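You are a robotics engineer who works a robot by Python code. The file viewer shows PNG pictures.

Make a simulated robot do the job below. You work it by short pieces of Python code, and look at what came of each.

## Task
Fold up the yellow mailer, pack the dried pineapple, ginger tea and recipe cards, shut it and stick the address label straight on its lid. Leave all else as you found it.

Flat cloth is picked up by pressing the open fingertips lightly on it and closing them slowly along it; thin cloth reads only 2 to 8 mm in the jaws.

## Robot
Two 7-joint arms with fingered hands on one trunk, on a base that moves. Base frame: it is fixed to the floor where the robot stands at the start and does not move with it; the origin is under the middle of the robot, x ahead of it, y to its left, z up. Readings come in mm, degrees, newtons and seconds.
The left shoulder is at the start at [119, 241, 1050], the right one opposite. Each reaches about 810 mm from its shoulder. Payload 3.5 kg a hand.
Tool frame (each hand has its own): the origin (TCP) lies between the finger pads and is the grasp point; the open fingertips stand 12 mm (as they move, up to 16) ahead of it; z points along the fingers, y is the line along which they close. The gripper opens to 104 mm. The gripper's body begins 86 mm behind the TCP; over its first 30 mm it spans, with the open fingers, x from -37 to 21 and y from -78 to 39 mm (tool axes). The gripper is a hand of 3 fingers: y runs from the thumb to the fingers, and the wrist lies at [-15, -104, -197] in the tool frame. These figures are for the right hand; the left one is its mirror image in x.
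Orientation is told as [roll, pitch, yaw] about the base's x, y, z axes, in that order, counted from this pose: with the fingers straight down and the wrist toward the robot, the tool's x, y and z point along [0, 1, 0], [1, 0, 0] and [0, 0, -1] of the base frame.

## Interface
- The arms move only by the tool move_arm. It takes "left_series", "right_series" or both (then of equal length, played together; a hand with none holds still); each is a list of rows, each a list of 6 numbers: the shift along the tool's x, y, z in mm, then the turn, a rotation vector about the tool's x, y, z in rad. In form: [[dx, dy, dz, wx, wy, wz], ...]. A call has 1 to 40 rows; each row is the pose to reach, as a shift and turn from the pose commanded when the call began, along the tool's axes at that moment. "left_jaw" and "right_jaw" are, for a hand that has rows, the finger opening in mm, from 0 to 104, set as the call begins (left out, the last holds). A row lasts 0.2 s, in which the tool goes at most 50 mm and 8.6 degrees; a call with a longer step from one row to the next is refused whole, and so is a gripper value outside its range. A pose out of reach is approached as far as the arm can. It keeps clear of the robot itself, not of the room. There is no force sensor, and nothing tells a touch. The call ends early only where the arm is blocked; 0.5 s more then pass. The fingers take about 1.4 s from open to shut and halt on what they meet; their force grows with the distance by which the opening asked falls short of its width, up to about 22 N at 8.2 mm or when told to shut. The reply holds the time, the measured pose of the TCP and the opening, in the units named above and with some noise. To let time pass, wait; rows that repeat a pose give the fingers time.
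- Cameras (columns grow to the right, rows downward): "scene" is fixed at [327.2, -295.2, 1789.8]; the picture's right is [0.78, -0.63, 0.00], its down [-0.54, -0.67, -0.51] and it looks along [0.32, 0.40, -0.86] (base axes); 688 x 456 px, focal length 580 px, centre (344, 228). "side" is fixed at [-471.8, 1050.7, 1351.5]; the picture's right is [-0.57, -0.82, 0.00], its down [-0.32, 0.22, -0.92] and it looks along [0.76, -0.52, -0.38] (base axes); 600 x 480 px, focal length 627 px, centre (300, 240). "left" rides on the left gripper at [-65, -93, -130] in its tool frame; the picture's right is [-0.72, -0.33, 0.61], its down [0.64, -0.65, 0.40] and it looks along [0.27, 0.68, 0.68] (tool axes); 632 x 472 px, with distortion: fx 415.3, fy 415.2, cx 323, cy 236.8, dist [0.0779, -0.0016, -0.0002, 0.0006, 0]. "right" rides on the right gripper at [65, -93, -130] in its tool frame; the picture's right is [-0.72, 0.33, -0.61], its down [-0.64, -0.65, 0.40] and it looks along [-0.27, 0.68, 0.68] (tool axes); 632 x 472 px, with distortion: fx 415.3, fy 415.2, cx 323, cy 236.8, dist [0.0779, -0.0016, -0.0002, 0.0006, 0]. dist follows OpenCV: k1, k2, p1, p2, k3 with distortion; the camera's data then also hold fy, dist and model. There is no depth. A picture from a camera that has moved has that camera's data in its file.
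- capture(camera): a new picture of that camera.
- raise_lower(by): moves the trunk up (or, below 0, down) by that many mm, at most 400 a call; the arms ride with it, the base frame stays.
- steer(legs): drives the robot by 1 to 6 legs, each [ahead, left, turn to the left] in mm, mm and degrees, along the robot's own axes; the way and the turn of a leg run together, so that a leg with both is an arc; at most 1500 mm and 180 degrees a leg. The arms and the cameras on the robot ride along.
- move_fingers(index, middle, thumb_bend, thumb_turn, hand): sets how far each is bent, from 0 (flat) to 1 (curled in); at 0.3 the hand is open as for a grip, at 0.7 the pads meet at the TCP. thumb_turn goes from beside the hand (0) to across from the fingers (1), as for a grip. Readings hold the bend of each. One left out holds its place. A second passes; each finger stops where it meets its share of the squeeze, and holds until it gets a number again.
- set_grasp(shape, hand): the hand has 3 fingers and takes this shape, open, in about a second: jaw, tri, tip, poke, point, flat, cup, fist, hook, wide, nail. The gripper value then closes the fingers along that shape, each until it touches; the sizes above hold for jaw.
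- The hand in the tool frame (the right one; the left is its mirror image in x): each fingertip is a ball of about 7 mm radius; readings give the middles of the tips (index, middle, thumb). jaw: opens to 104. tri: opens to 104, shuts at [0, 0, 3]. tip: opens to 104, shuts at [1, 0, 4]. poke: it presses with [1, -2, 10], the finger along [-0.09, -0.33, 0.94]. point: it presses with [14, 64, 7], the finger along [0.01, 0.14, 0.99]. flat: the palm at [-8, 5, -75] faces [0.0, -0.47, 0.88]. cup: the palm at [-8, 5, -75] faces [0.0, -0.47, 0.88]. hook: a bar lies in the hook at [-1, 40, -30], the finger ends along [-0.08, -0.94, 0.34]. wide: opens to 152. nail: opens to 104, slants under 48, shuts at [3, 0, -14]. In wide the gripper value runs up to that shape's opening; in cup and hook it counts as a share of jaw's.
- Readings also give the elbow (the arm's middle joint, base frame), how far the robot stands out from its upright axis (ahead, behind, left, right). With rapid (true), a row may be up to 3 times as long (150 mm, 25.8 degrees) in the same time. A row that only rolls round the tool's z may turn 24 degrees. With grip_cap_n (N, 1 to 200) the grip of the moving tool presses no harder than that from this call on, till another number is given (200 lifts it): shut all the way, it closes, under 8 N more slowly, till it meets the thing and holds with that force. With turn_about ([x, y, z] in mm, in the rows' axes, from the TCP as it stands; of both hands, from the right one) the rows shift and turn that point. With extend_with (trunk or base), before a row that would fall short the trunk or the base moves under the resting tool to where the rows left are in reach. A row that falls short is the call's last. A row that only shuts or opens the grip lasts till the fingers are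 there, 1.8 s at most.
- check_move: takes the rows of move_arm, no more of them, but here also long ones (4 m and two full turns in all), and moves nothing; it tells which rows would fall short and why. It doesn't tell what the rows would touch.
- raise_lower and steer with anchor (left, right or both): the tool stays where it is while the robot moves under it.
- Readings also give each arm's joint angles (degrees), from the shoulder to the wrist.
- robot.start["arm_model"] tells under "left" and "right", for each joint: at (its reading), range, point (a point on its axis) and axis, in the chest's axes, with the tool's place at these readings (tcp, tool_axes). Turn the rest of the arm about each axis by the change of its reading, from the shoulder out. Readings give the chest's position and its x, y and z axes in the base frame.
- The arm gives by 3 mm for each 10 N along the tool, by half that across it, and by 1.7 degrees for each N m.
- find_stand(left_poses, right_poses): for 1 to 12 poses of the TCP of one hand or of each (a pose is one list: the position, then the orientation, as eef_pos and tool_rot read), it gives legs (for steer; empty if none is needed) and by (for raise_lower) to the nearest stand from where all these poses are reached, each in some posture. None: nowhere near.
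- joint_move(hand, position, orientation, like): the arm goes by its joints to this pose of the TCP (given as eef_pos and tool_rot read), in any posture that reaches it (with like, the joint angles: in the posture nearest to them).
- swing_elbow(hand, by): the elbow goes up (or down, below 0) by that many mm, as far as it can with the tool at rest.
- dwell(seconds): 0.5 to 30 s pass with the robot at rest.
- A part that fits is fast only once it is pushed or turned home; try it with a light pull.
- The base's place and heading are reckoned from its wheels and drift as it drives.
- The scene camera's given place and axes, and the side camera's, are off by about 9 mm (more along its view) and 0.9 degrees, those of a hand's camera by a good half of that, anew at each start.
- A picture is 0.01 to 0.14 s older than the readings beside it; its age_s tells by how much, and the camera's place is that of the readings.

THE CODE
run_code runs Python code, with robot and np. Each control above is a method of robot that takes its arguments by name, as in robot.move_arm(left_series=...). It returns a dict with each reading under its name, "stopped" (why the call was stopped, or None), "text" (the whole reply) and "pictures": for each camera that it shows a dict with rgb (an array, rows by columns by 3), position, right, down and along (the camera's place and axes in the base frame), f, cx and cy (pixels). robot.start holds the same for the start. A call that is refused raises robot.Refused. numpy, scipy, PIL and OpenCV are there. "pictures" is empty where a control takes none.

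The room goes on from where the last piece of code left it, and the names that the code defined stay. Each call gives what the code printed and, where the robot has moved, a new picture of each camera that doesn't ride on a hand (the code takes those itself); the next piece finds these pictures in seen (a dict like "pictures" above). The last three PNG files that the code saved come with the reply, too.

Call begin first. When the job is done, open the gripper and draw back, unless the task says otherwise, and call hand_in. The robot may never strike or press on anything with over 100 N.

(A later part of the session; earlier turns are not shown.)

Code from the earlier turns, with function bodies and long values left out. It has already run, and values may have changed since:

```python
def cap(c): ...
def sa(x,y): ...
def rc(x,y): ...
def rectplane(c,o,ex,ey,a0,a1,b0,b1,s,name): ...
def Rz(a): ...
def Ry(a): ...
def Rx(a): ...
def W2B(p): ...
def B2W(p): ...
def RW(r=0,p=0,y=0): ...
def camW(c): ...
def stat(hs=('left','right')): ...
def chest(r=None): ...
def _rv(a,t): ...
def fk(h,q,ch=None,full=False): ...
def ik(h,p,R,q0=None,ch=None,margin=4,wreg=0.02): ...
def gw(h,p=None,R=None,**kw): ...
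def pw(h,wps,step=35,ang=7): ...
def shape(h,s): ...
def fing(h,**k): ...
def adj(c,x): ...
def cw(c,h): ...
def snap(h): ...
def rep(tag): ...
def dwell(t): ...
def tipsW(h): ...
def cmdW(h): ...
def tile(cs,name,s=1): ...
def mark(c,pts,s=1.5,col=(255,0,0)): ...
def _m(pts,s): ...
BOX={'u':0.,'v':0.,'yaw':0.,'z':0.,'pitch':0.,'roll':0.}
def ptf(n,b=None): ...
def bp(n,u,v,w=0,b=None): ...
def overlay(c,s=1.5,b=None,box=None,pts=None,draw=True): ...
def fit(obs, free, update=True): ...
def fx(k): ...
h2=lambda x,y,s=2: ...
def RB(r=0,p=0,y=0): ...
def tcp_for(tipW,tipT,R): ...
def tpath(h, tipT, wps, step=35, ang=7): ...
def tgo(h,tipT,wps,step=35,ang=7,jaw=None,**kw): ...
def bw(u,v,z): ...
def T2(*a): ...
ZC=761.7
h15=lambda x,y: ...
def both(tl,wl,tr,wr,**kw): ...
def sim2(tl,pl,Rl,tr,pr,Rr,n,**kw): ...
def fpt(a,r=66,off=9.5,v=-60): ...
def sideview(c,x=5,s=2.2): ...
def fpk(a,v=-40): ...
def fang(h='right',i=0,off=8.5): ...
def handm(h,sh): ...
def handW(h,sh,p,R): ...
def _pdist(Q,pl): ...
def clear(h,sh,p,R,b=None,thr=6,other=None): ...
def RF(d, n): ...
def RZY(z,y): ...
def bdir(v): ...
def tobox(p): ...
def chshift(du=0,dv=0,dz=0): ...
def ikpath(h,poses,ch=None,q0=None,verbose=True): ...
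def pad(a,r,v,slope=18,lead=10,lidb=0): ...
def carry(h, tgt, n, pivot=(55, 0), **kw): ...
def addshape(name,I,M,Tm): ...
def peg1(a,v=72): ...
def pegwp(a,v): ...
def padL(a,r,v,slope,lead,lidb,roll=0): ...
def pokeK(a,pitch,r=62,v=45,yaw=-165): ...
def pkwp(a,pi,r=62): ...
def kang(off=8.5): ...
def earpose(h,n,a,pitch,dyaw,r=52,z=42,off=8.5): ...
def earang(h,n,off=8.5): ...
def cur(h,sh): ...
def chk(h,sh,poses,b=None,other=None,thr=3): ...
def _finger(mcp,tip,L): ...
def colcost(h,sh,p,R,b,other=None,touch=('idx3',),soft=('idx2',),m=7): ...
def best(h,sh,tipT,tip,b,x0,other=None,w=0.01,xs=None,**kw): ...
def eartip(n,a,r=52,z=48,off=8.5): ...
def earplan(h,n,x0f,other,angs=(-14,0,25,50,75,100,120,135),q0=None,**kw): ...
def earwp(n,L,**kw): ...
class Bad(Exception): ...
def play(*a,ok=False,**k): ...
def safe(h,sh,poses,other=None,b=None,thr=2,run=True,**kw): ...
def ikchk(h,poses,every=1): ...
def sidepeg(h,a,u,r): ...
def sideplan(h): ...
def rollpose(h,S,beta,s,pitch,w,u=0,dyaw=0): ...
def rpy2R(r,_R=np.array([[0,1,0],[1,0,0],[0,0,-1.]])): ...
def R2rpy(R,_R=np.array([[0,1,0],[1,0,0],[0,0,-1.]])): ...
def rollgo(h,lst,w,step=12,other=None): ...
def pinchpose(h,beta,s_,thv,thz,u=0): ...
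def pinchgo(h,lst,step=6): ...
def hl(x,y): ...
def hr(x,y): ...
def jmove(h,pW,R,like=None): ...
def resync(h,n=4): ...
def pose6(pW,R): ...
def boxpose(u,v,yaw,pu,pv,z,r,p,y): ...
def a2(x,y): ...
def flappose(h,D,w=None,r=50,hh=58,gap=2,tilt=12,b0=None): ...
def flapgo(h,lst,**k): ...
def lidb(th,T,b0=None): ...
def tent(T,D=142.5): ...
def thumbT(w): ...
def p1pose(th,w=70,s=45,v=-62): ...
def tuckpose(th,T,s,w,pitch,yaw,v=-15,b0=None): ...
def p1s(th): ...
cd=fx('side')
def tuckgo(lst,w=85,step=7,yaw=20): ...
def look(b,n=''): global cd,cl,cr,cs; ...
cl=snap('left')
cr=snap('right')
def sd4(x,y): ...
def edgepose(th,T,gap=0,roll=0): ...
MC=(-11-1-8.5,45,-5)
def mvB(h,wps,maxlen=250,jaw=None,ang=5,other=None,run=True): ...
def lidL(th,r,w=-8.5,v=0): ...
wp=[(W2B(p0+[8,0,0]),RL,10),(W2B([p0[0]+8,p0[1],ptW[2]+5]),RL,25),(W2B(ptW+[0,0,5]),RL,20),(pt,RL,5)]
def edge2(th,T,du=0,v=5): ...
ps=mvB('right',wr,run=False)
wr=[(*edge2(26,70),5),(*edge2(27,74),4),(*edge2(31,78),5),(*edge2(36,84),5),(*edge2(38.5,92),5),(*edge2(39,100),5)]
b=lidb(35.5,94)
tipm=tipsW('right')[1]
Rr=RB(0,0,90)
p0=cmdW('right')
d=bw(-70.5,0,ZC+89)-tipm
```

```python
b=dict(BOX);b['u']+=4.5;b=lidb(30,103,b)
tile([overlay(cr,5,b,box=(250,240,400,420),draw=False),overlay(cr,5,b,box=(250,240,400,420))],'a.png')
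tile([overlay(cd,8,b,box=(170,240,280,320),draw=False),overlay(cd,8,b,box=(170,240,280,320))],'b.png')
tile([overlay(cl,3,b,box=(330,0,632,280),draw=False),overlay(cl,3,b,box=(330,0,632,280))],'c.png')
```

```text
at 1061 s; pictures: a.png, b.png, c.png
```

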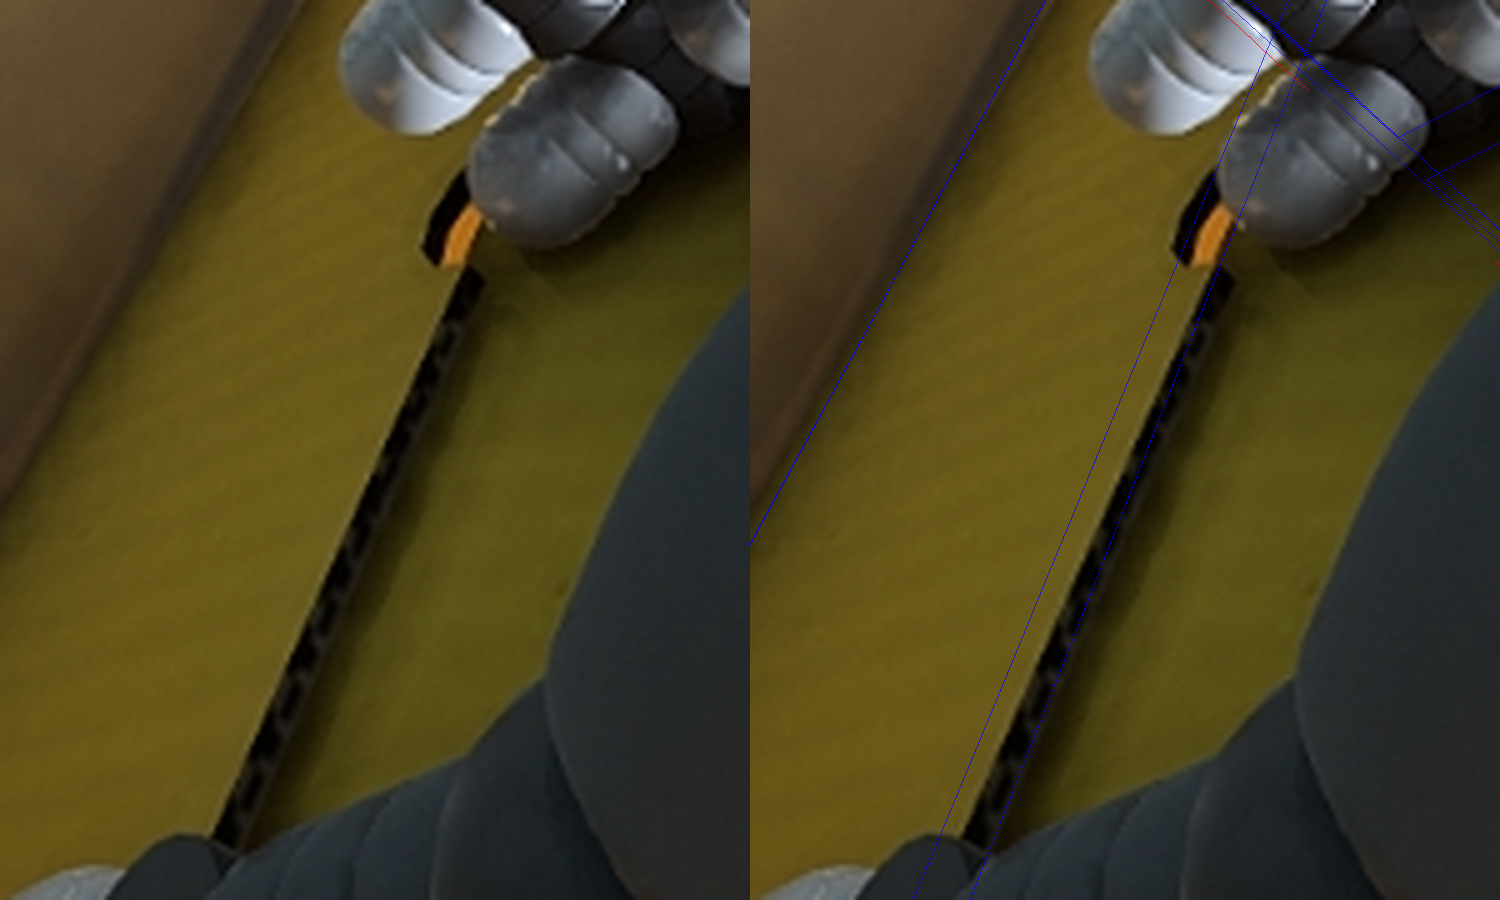

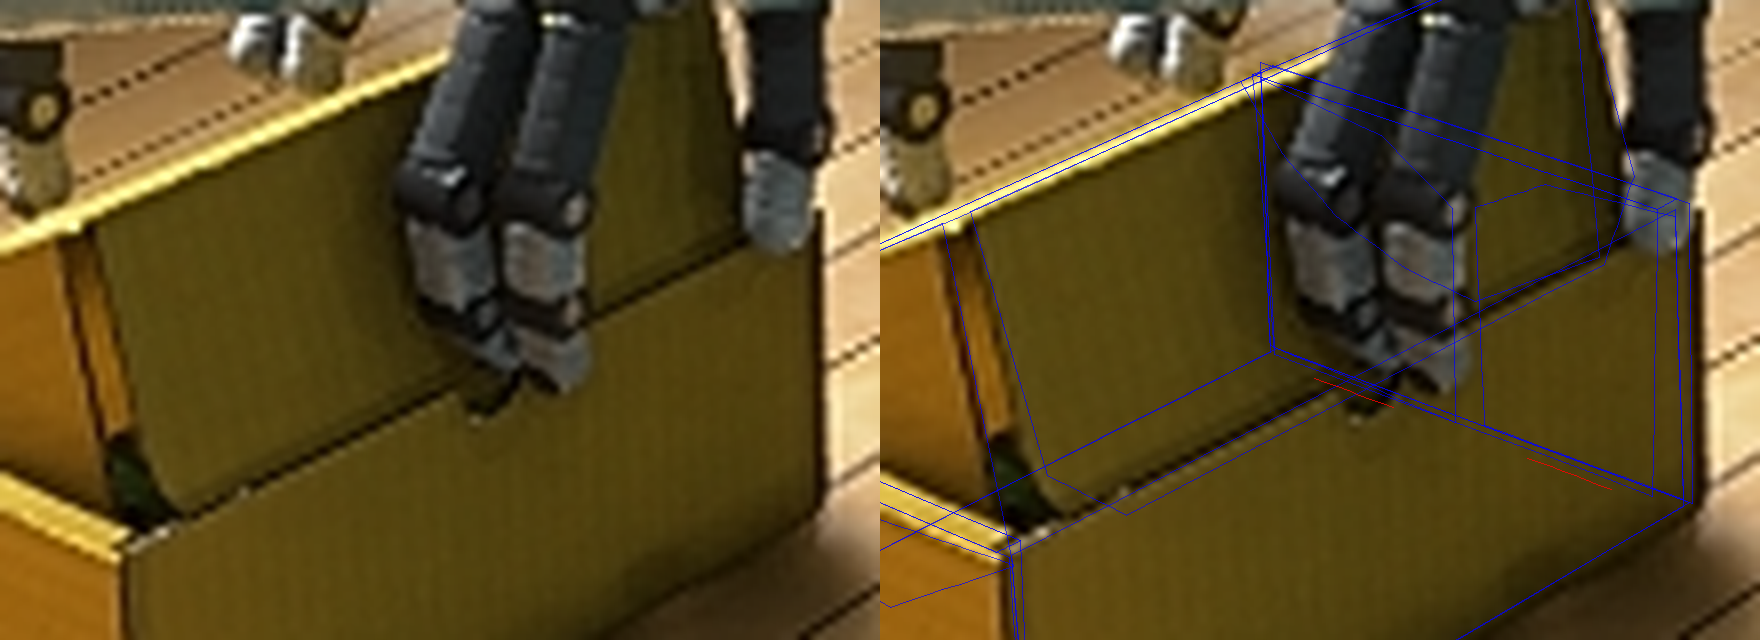

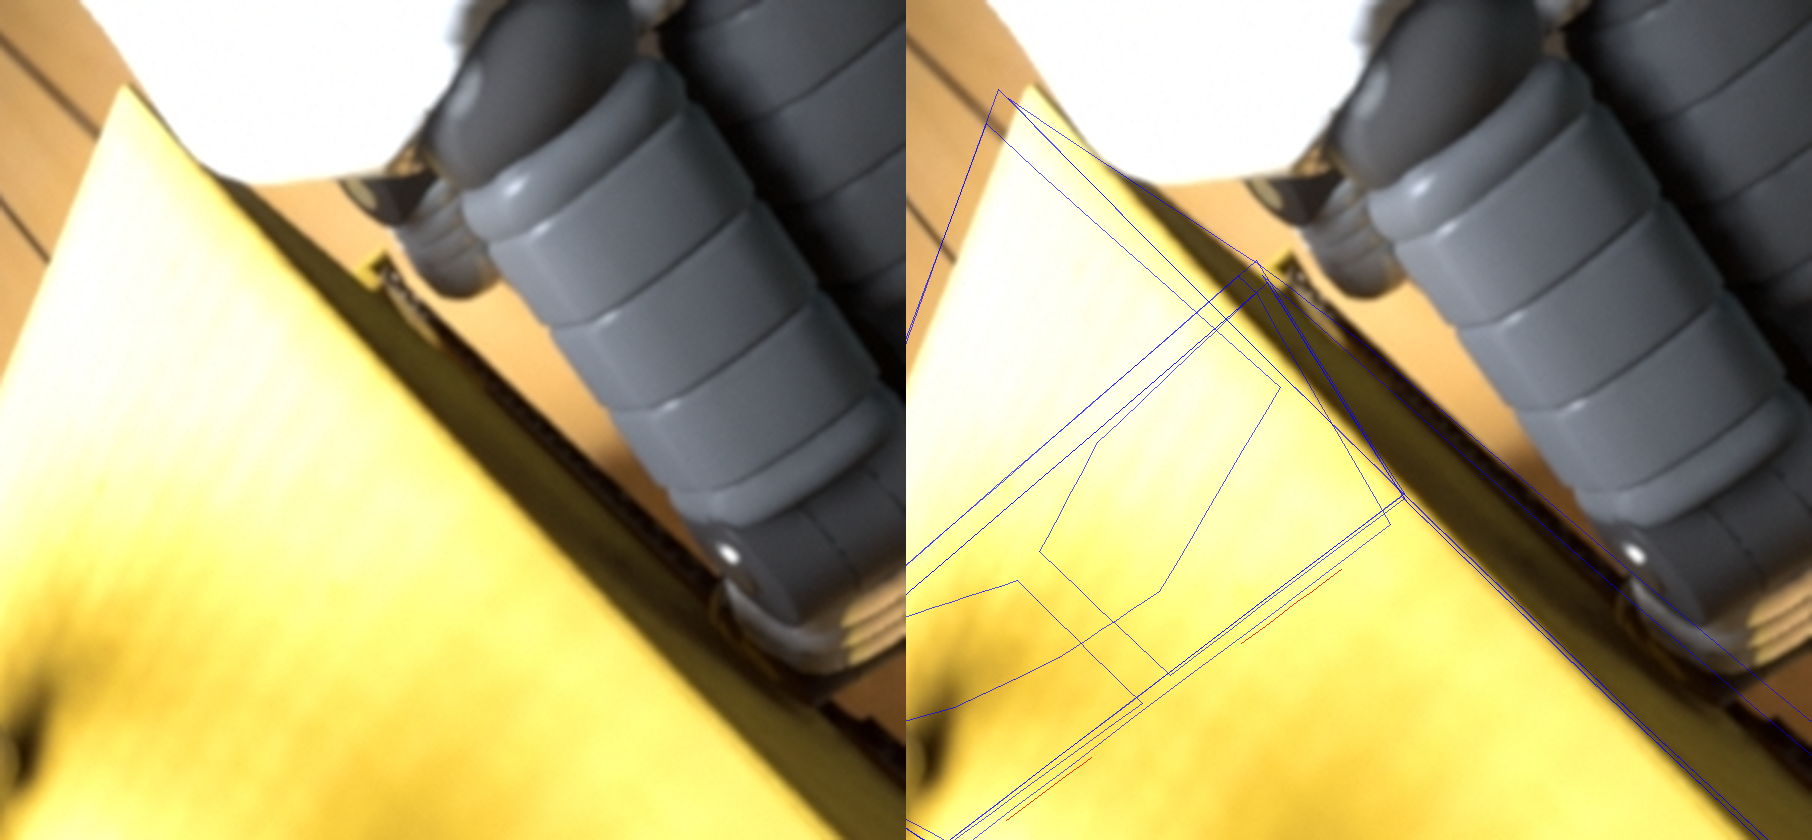

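```python
BOX['u']+=3;BOX['yaw']=-1.4
RL=RB(0,0,-88)
mvB('left',[(lidL(th,53),RL,2) for th in (29,26,23,21)],maxlen=30,jaw=70)
p0=cmdW('right')
mvB('right',[(W2B(p0+[-8,0,2]),Rr,3),(W2B(p0+[-45,0,20]),Rr,12)],maxlen=70,jaw=70)
print([tobox(x).round(1) for x in tipsW('left')])
look(lidb(22,101))
```

```text
[array([ 19.4, -40.9, 108.5]), array([ 38.1, -41.8, 108.5]), array([ 22.9,  43.4, 110.2])]
at 1065 s; pictures: scene, side, a.png, b.png
```

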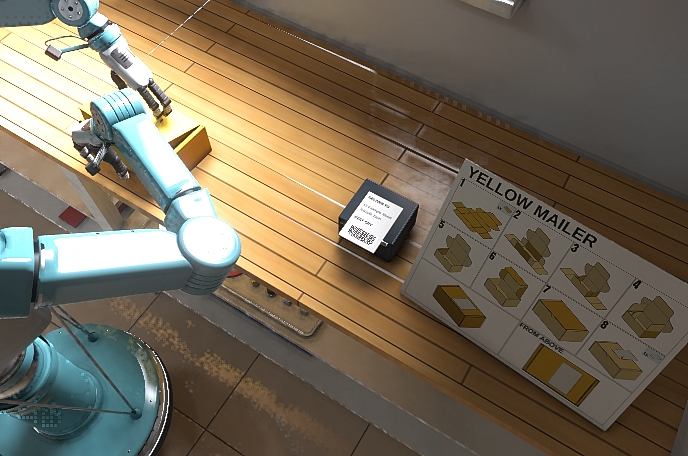

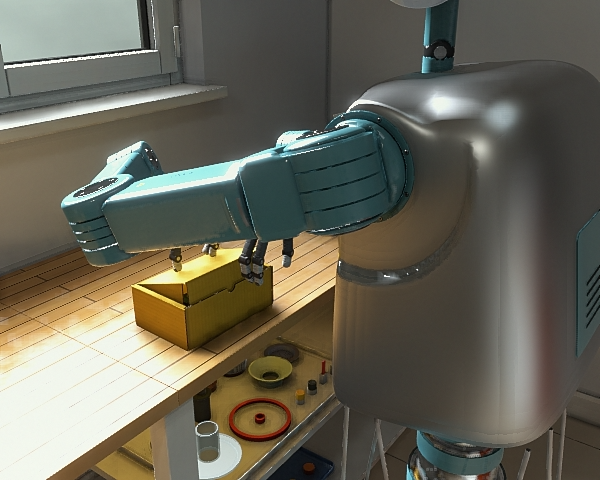

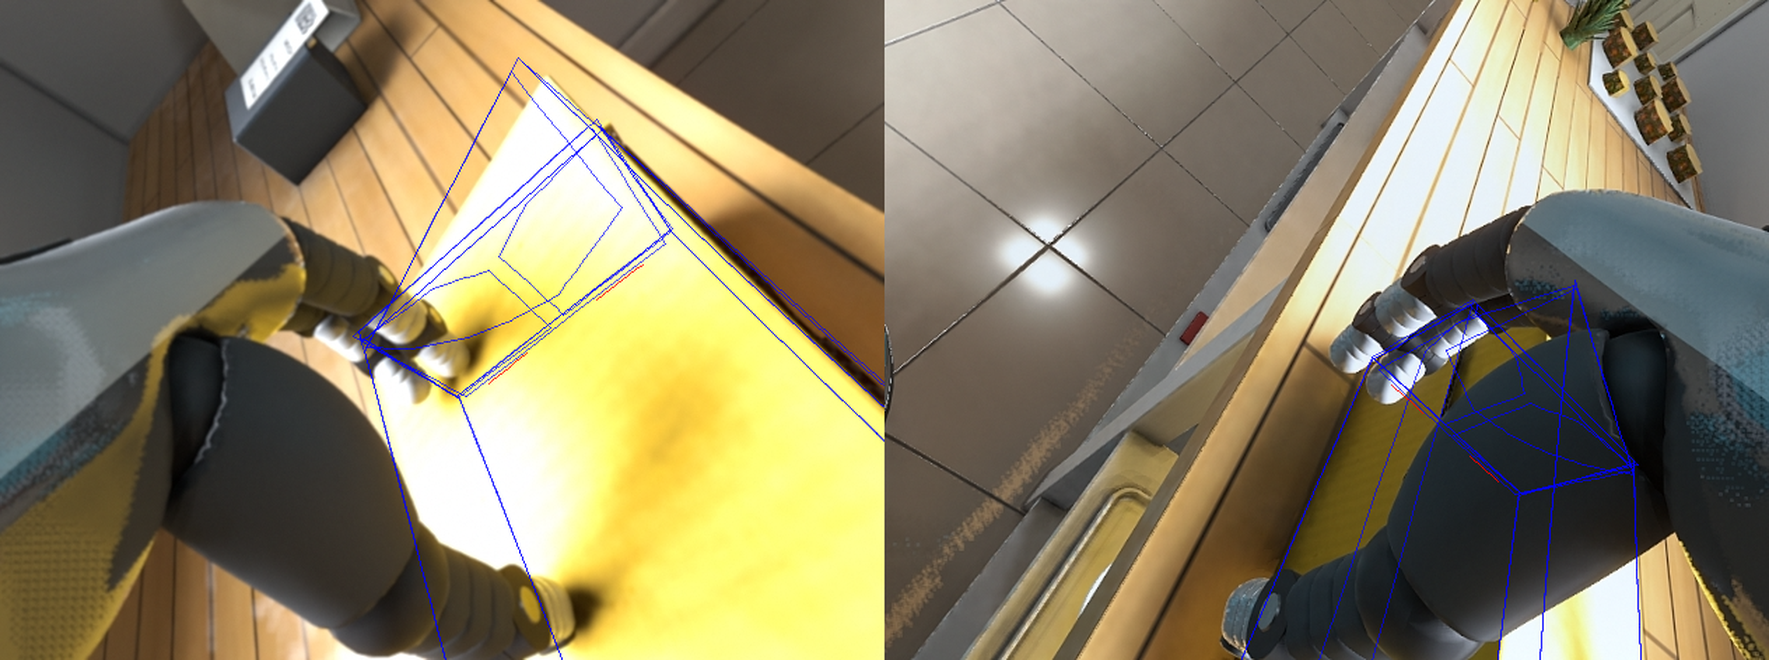

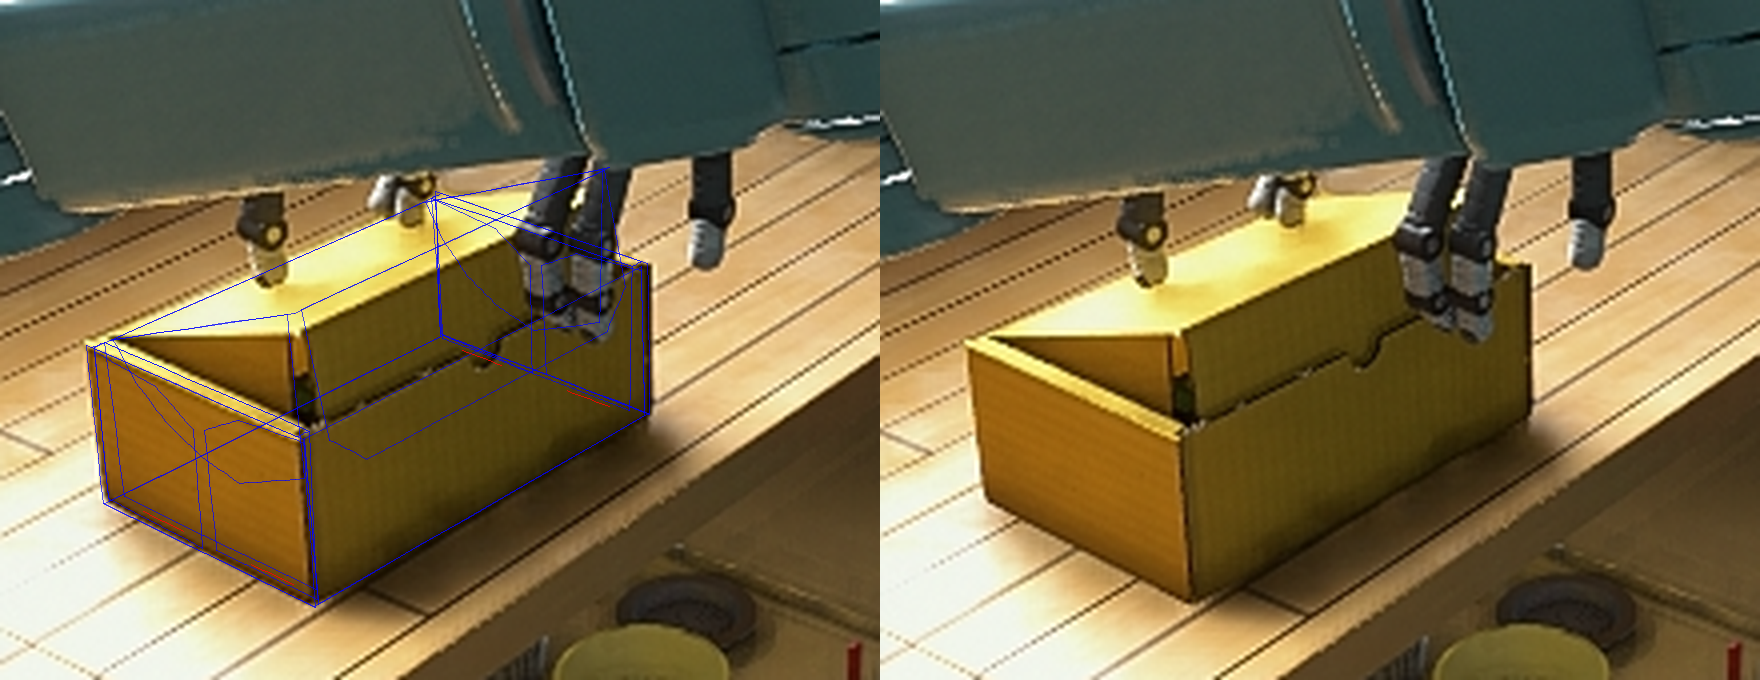

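```python
mvB('right',[(W2B([-215,-170,930]),Rr,30)],maxlen=250,jaw=70)
mvB('left',[(lidL(th,53,w=-11),RL,2) for th in (16,12,8,5)],maxlen=30,jaw=70)
print([tobox(x).round(1) for x in tipsW('left')])
look(lidb(5,93))
```

```text
[array([ 16.5, -42. ,  98. ]), array([ 33.7, -41.9,  98. ]), array([18.4, 43.3, 99.3])]
at 1069 s; pictures: scene, side, a.png, b.png
```

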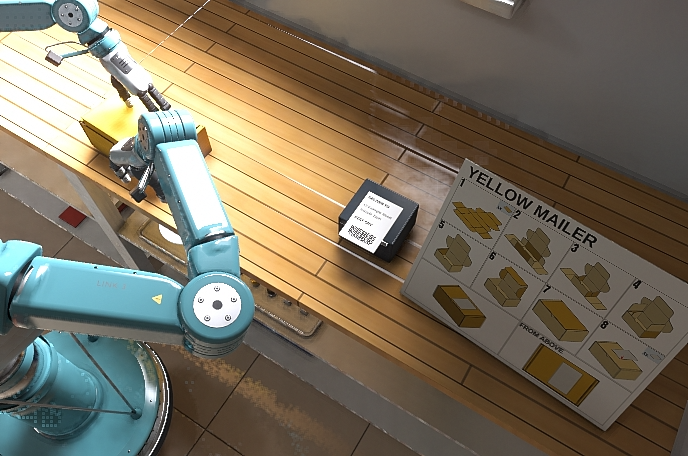

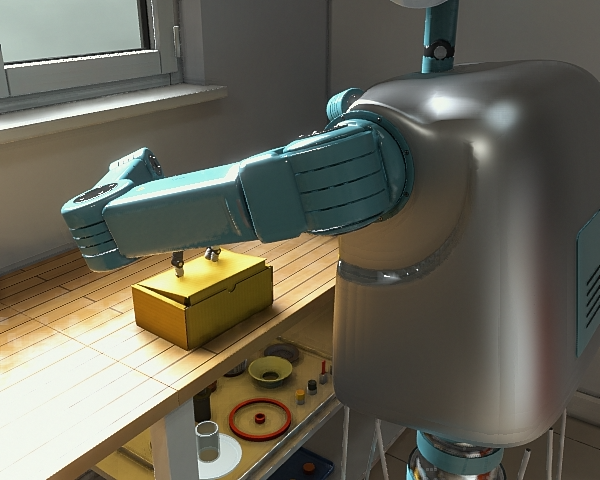

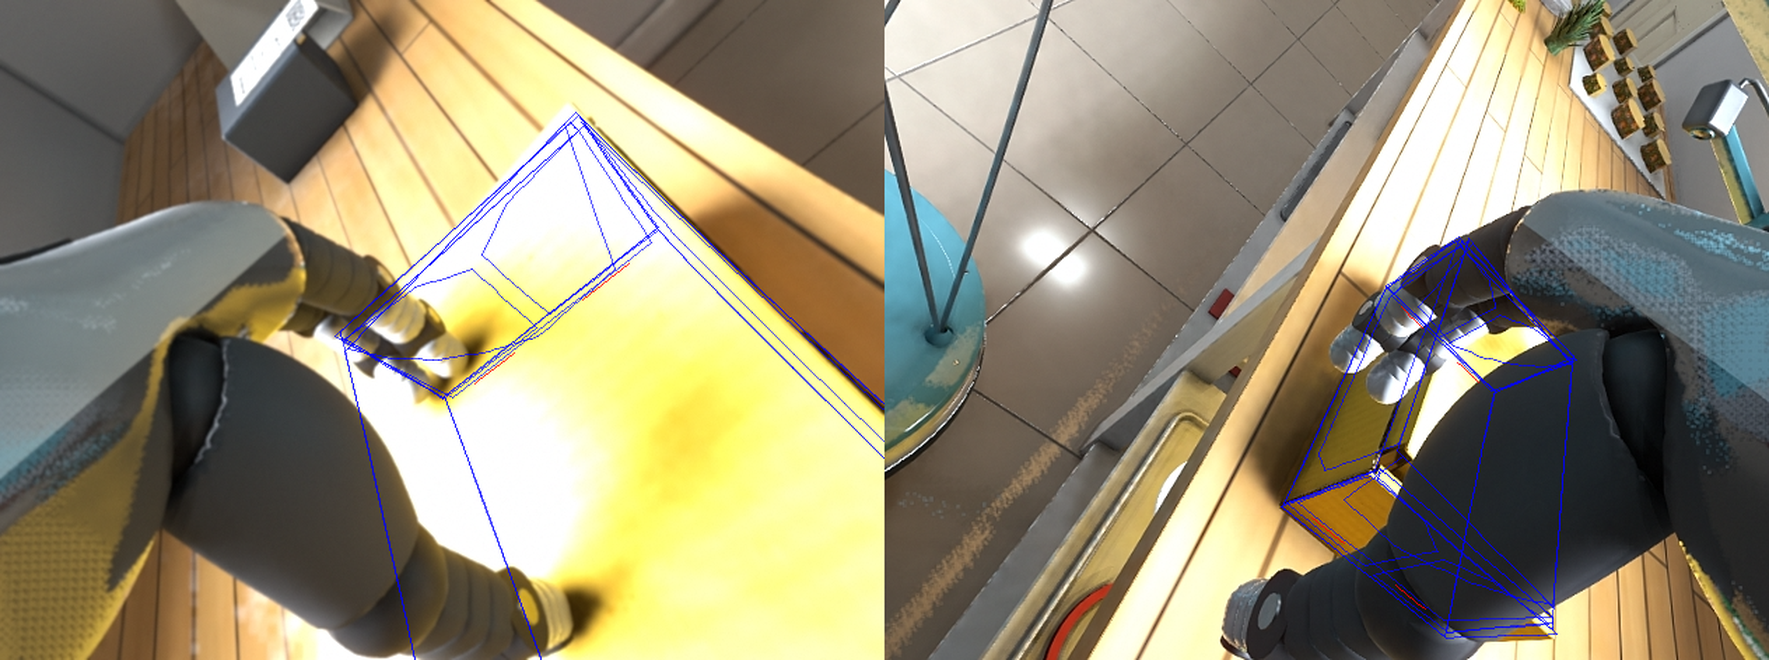

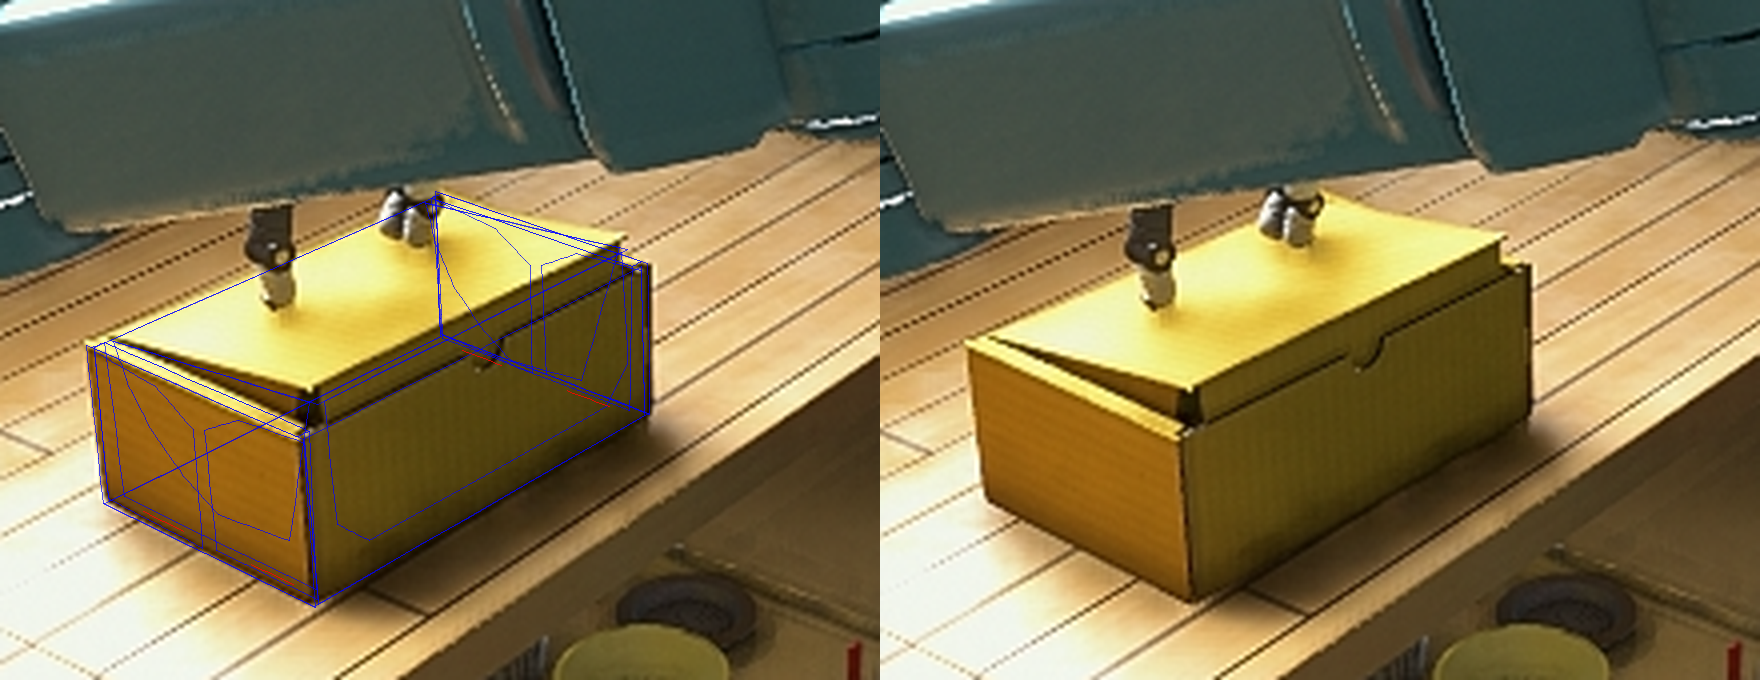

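```python
p0=cmdW('left')
mvB('left',[(W2B(p0+[0,0,8]),RL,3),(W2B(p0+[0,0,45]),RL,12)],maxlen=60,jaw=70)
dwell(1)
look(lidb(7,93))
```

```text
at 1072 s; pictures: scene, side, a.png, b.png
```

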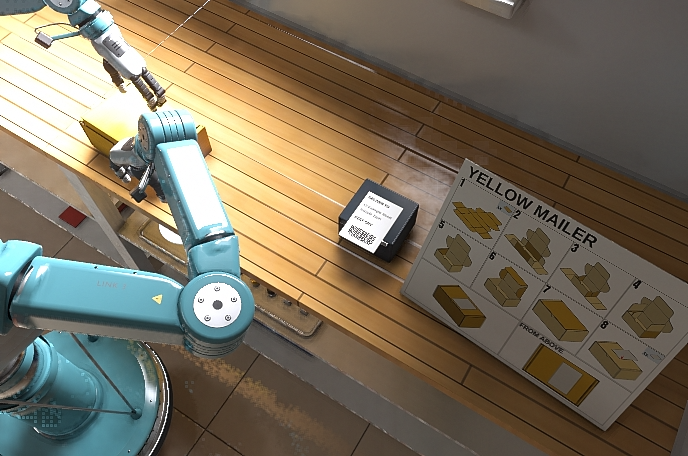

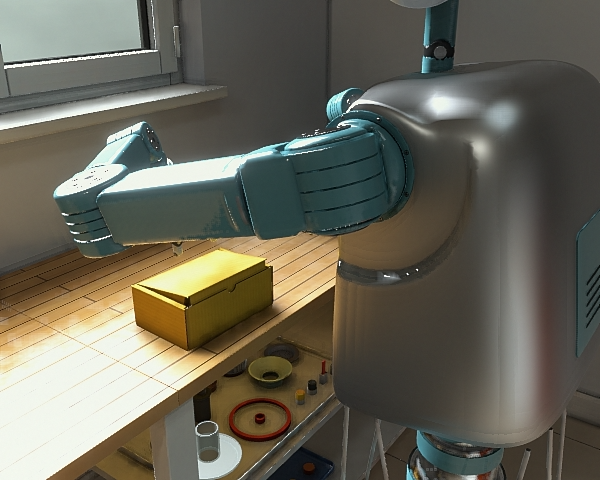

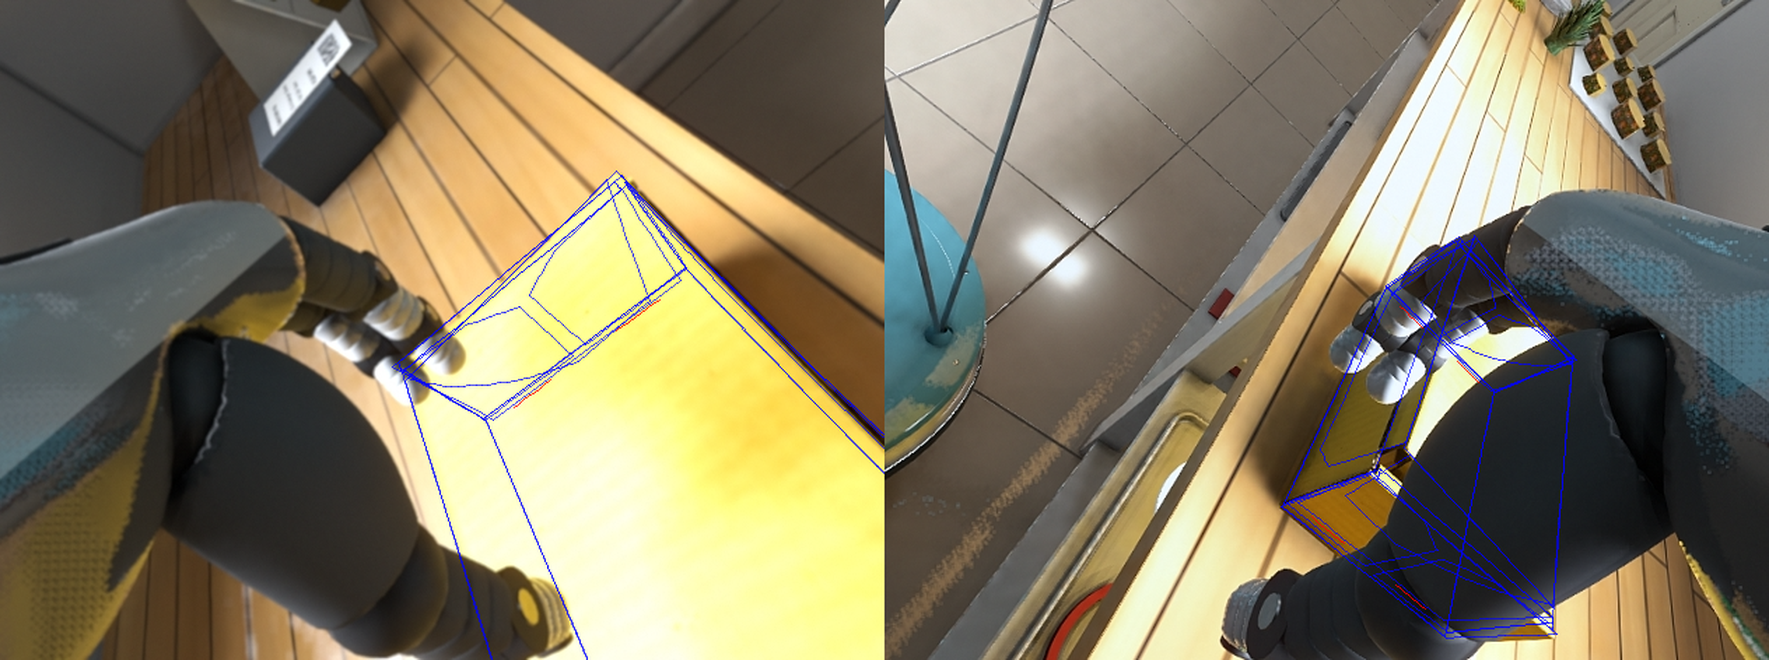

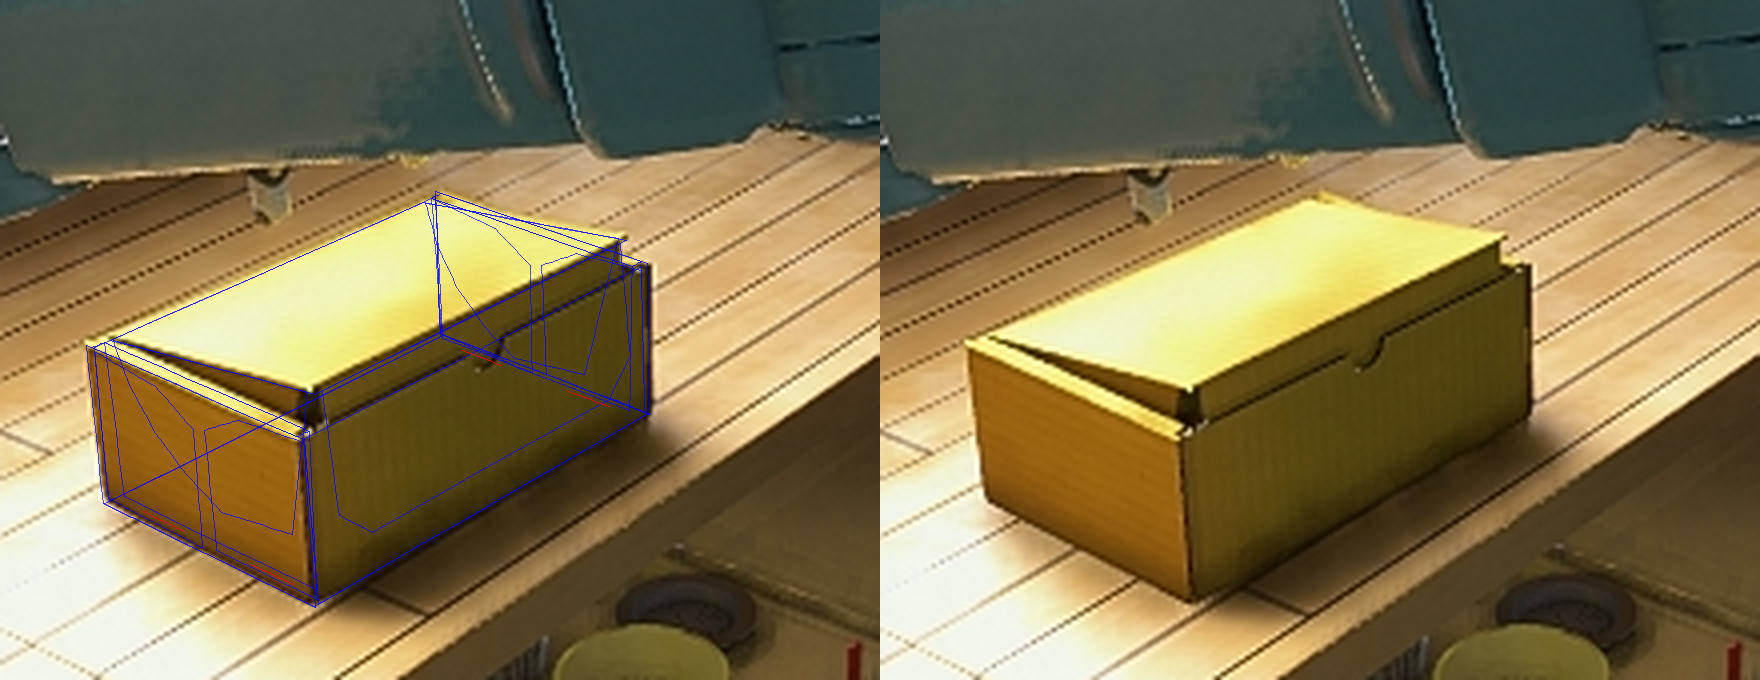

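```python
wp=[(lidL(7,122,w=-30),RL,25),(lidL(7,122,w=-13),RL,6)]+[(lidL(th,122,w=-10.5),RL,2) for th in (5,2.5,0)]
ps=mvB('left',wp,run=False);chk('left',70,ps[:5],b=lidb(7,93),other=cur('right',70))
mvB('left',wp,jaw=70)
dwell(1)
print([tobox(x).round(1) for x in tipsW('left')]);stat(['left'])
look(lidb(0,90))
```

```text
[array([-54.5, -42.2,  91.4]), array([-37.6, -42. ,  91.7]), array([-52.6,  43.2,  93.2])]
left W [-120.     7.9  857.2] rpy [  0.   -0.1 -89.5] err [ 0.3 -0.2  0.5] w 69.5 tips [-125.   -34.1  853.1] [-108.1  -34.3  853.4] [-121.1   51.3  854.9] q [ 78.  26. -83.  93.  88. -55. -29.] elb [-243.  358. 1070.]
at 1076 s; pictures: scene, side, a.png, b.png
```

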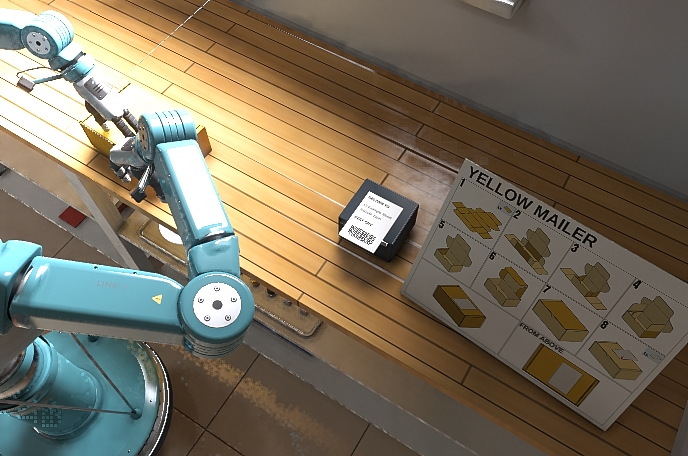

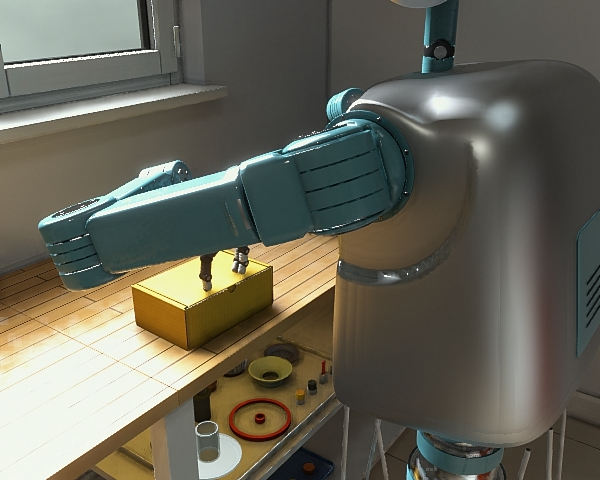

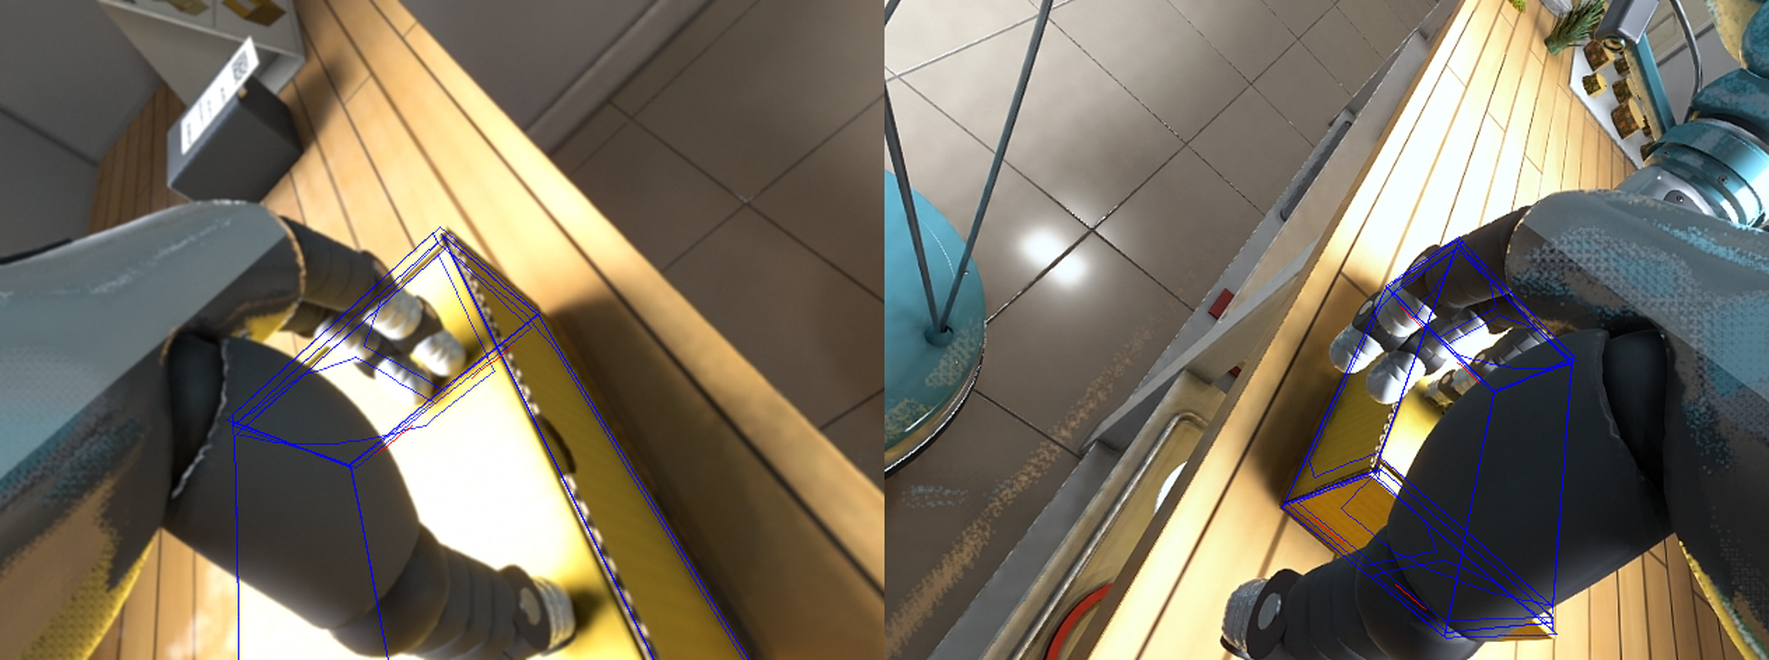

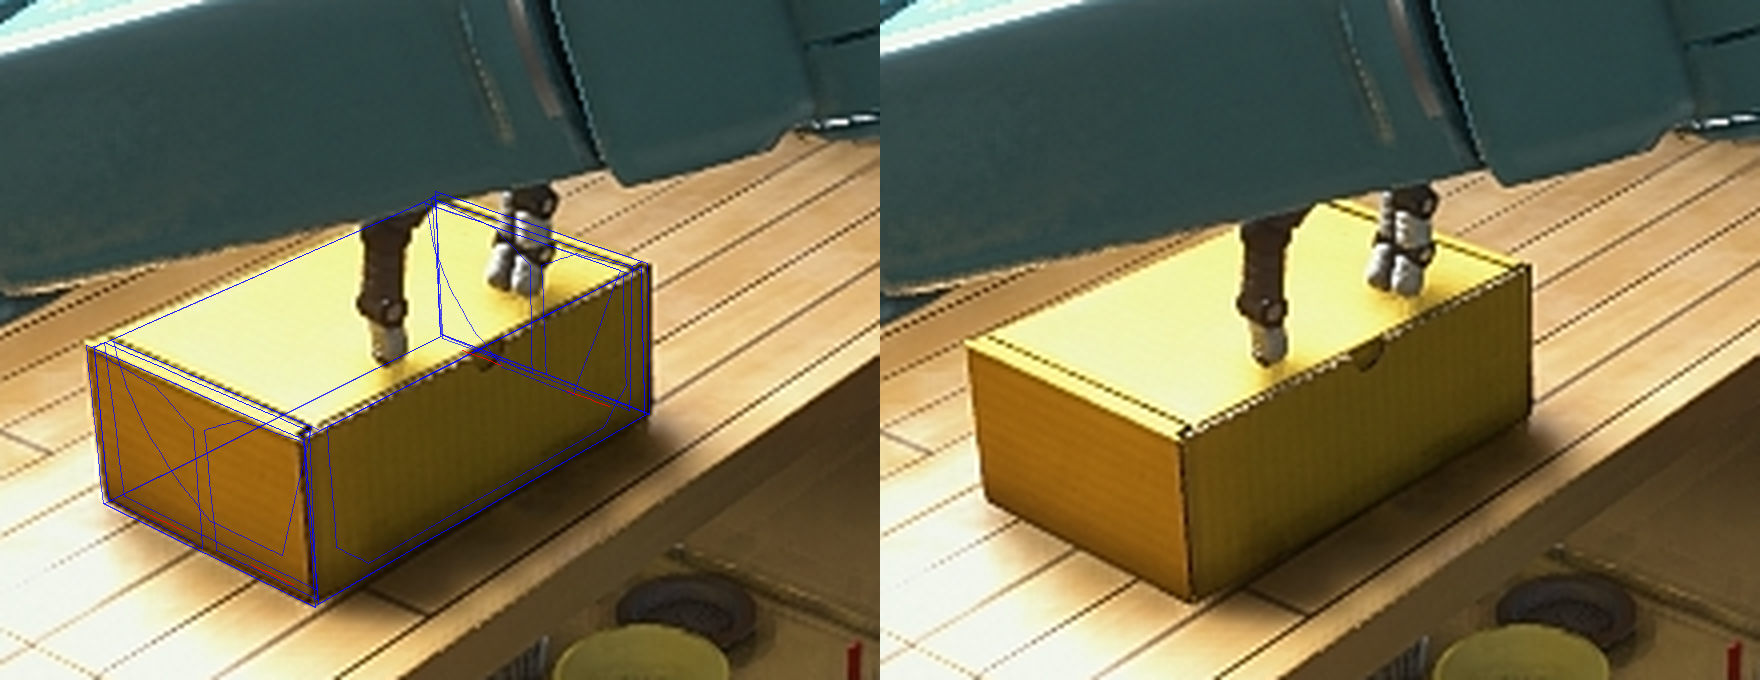

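```python
p0=cmdW('left')
mvB('left',[(W2B(p0+[0,0,-2]),RL,1)],maxlen=5,jaw=70)
dwell(4)
stat(['left'])
cd=fx('side');d1=cd
mvB('left',[(W2B(p0+[0,0,6]),RL,2),(W2B(p0+[0,0,40]),RL,12),(W2B(p0+[-20,130,110]),RL,30)],maxlen=250,jaw=70)
dwell(2)
look(lidb(0,90))
tile([overlay(d1,6,box=(125,240,280,355),draw=False),overlay(cd,6,box=(125,240,280,355),draw=False)],'c.png')
```

```text
left W [-120.7    8.1  854.4] rpy [  0.    0.  -89.5] err [-0.3 -0.  -0.3] w 69.7 tips [-125.7  -33.8  850.2] [-108.8  -34.1  850.5] [-121.8   51.5  852.2] q [ 78.  26. -83.  93.  88. -55. -29.] elb [-247.  356. 1069.]
at 1086 s; pictures: scene, side, a.png, b.png, c.png
```

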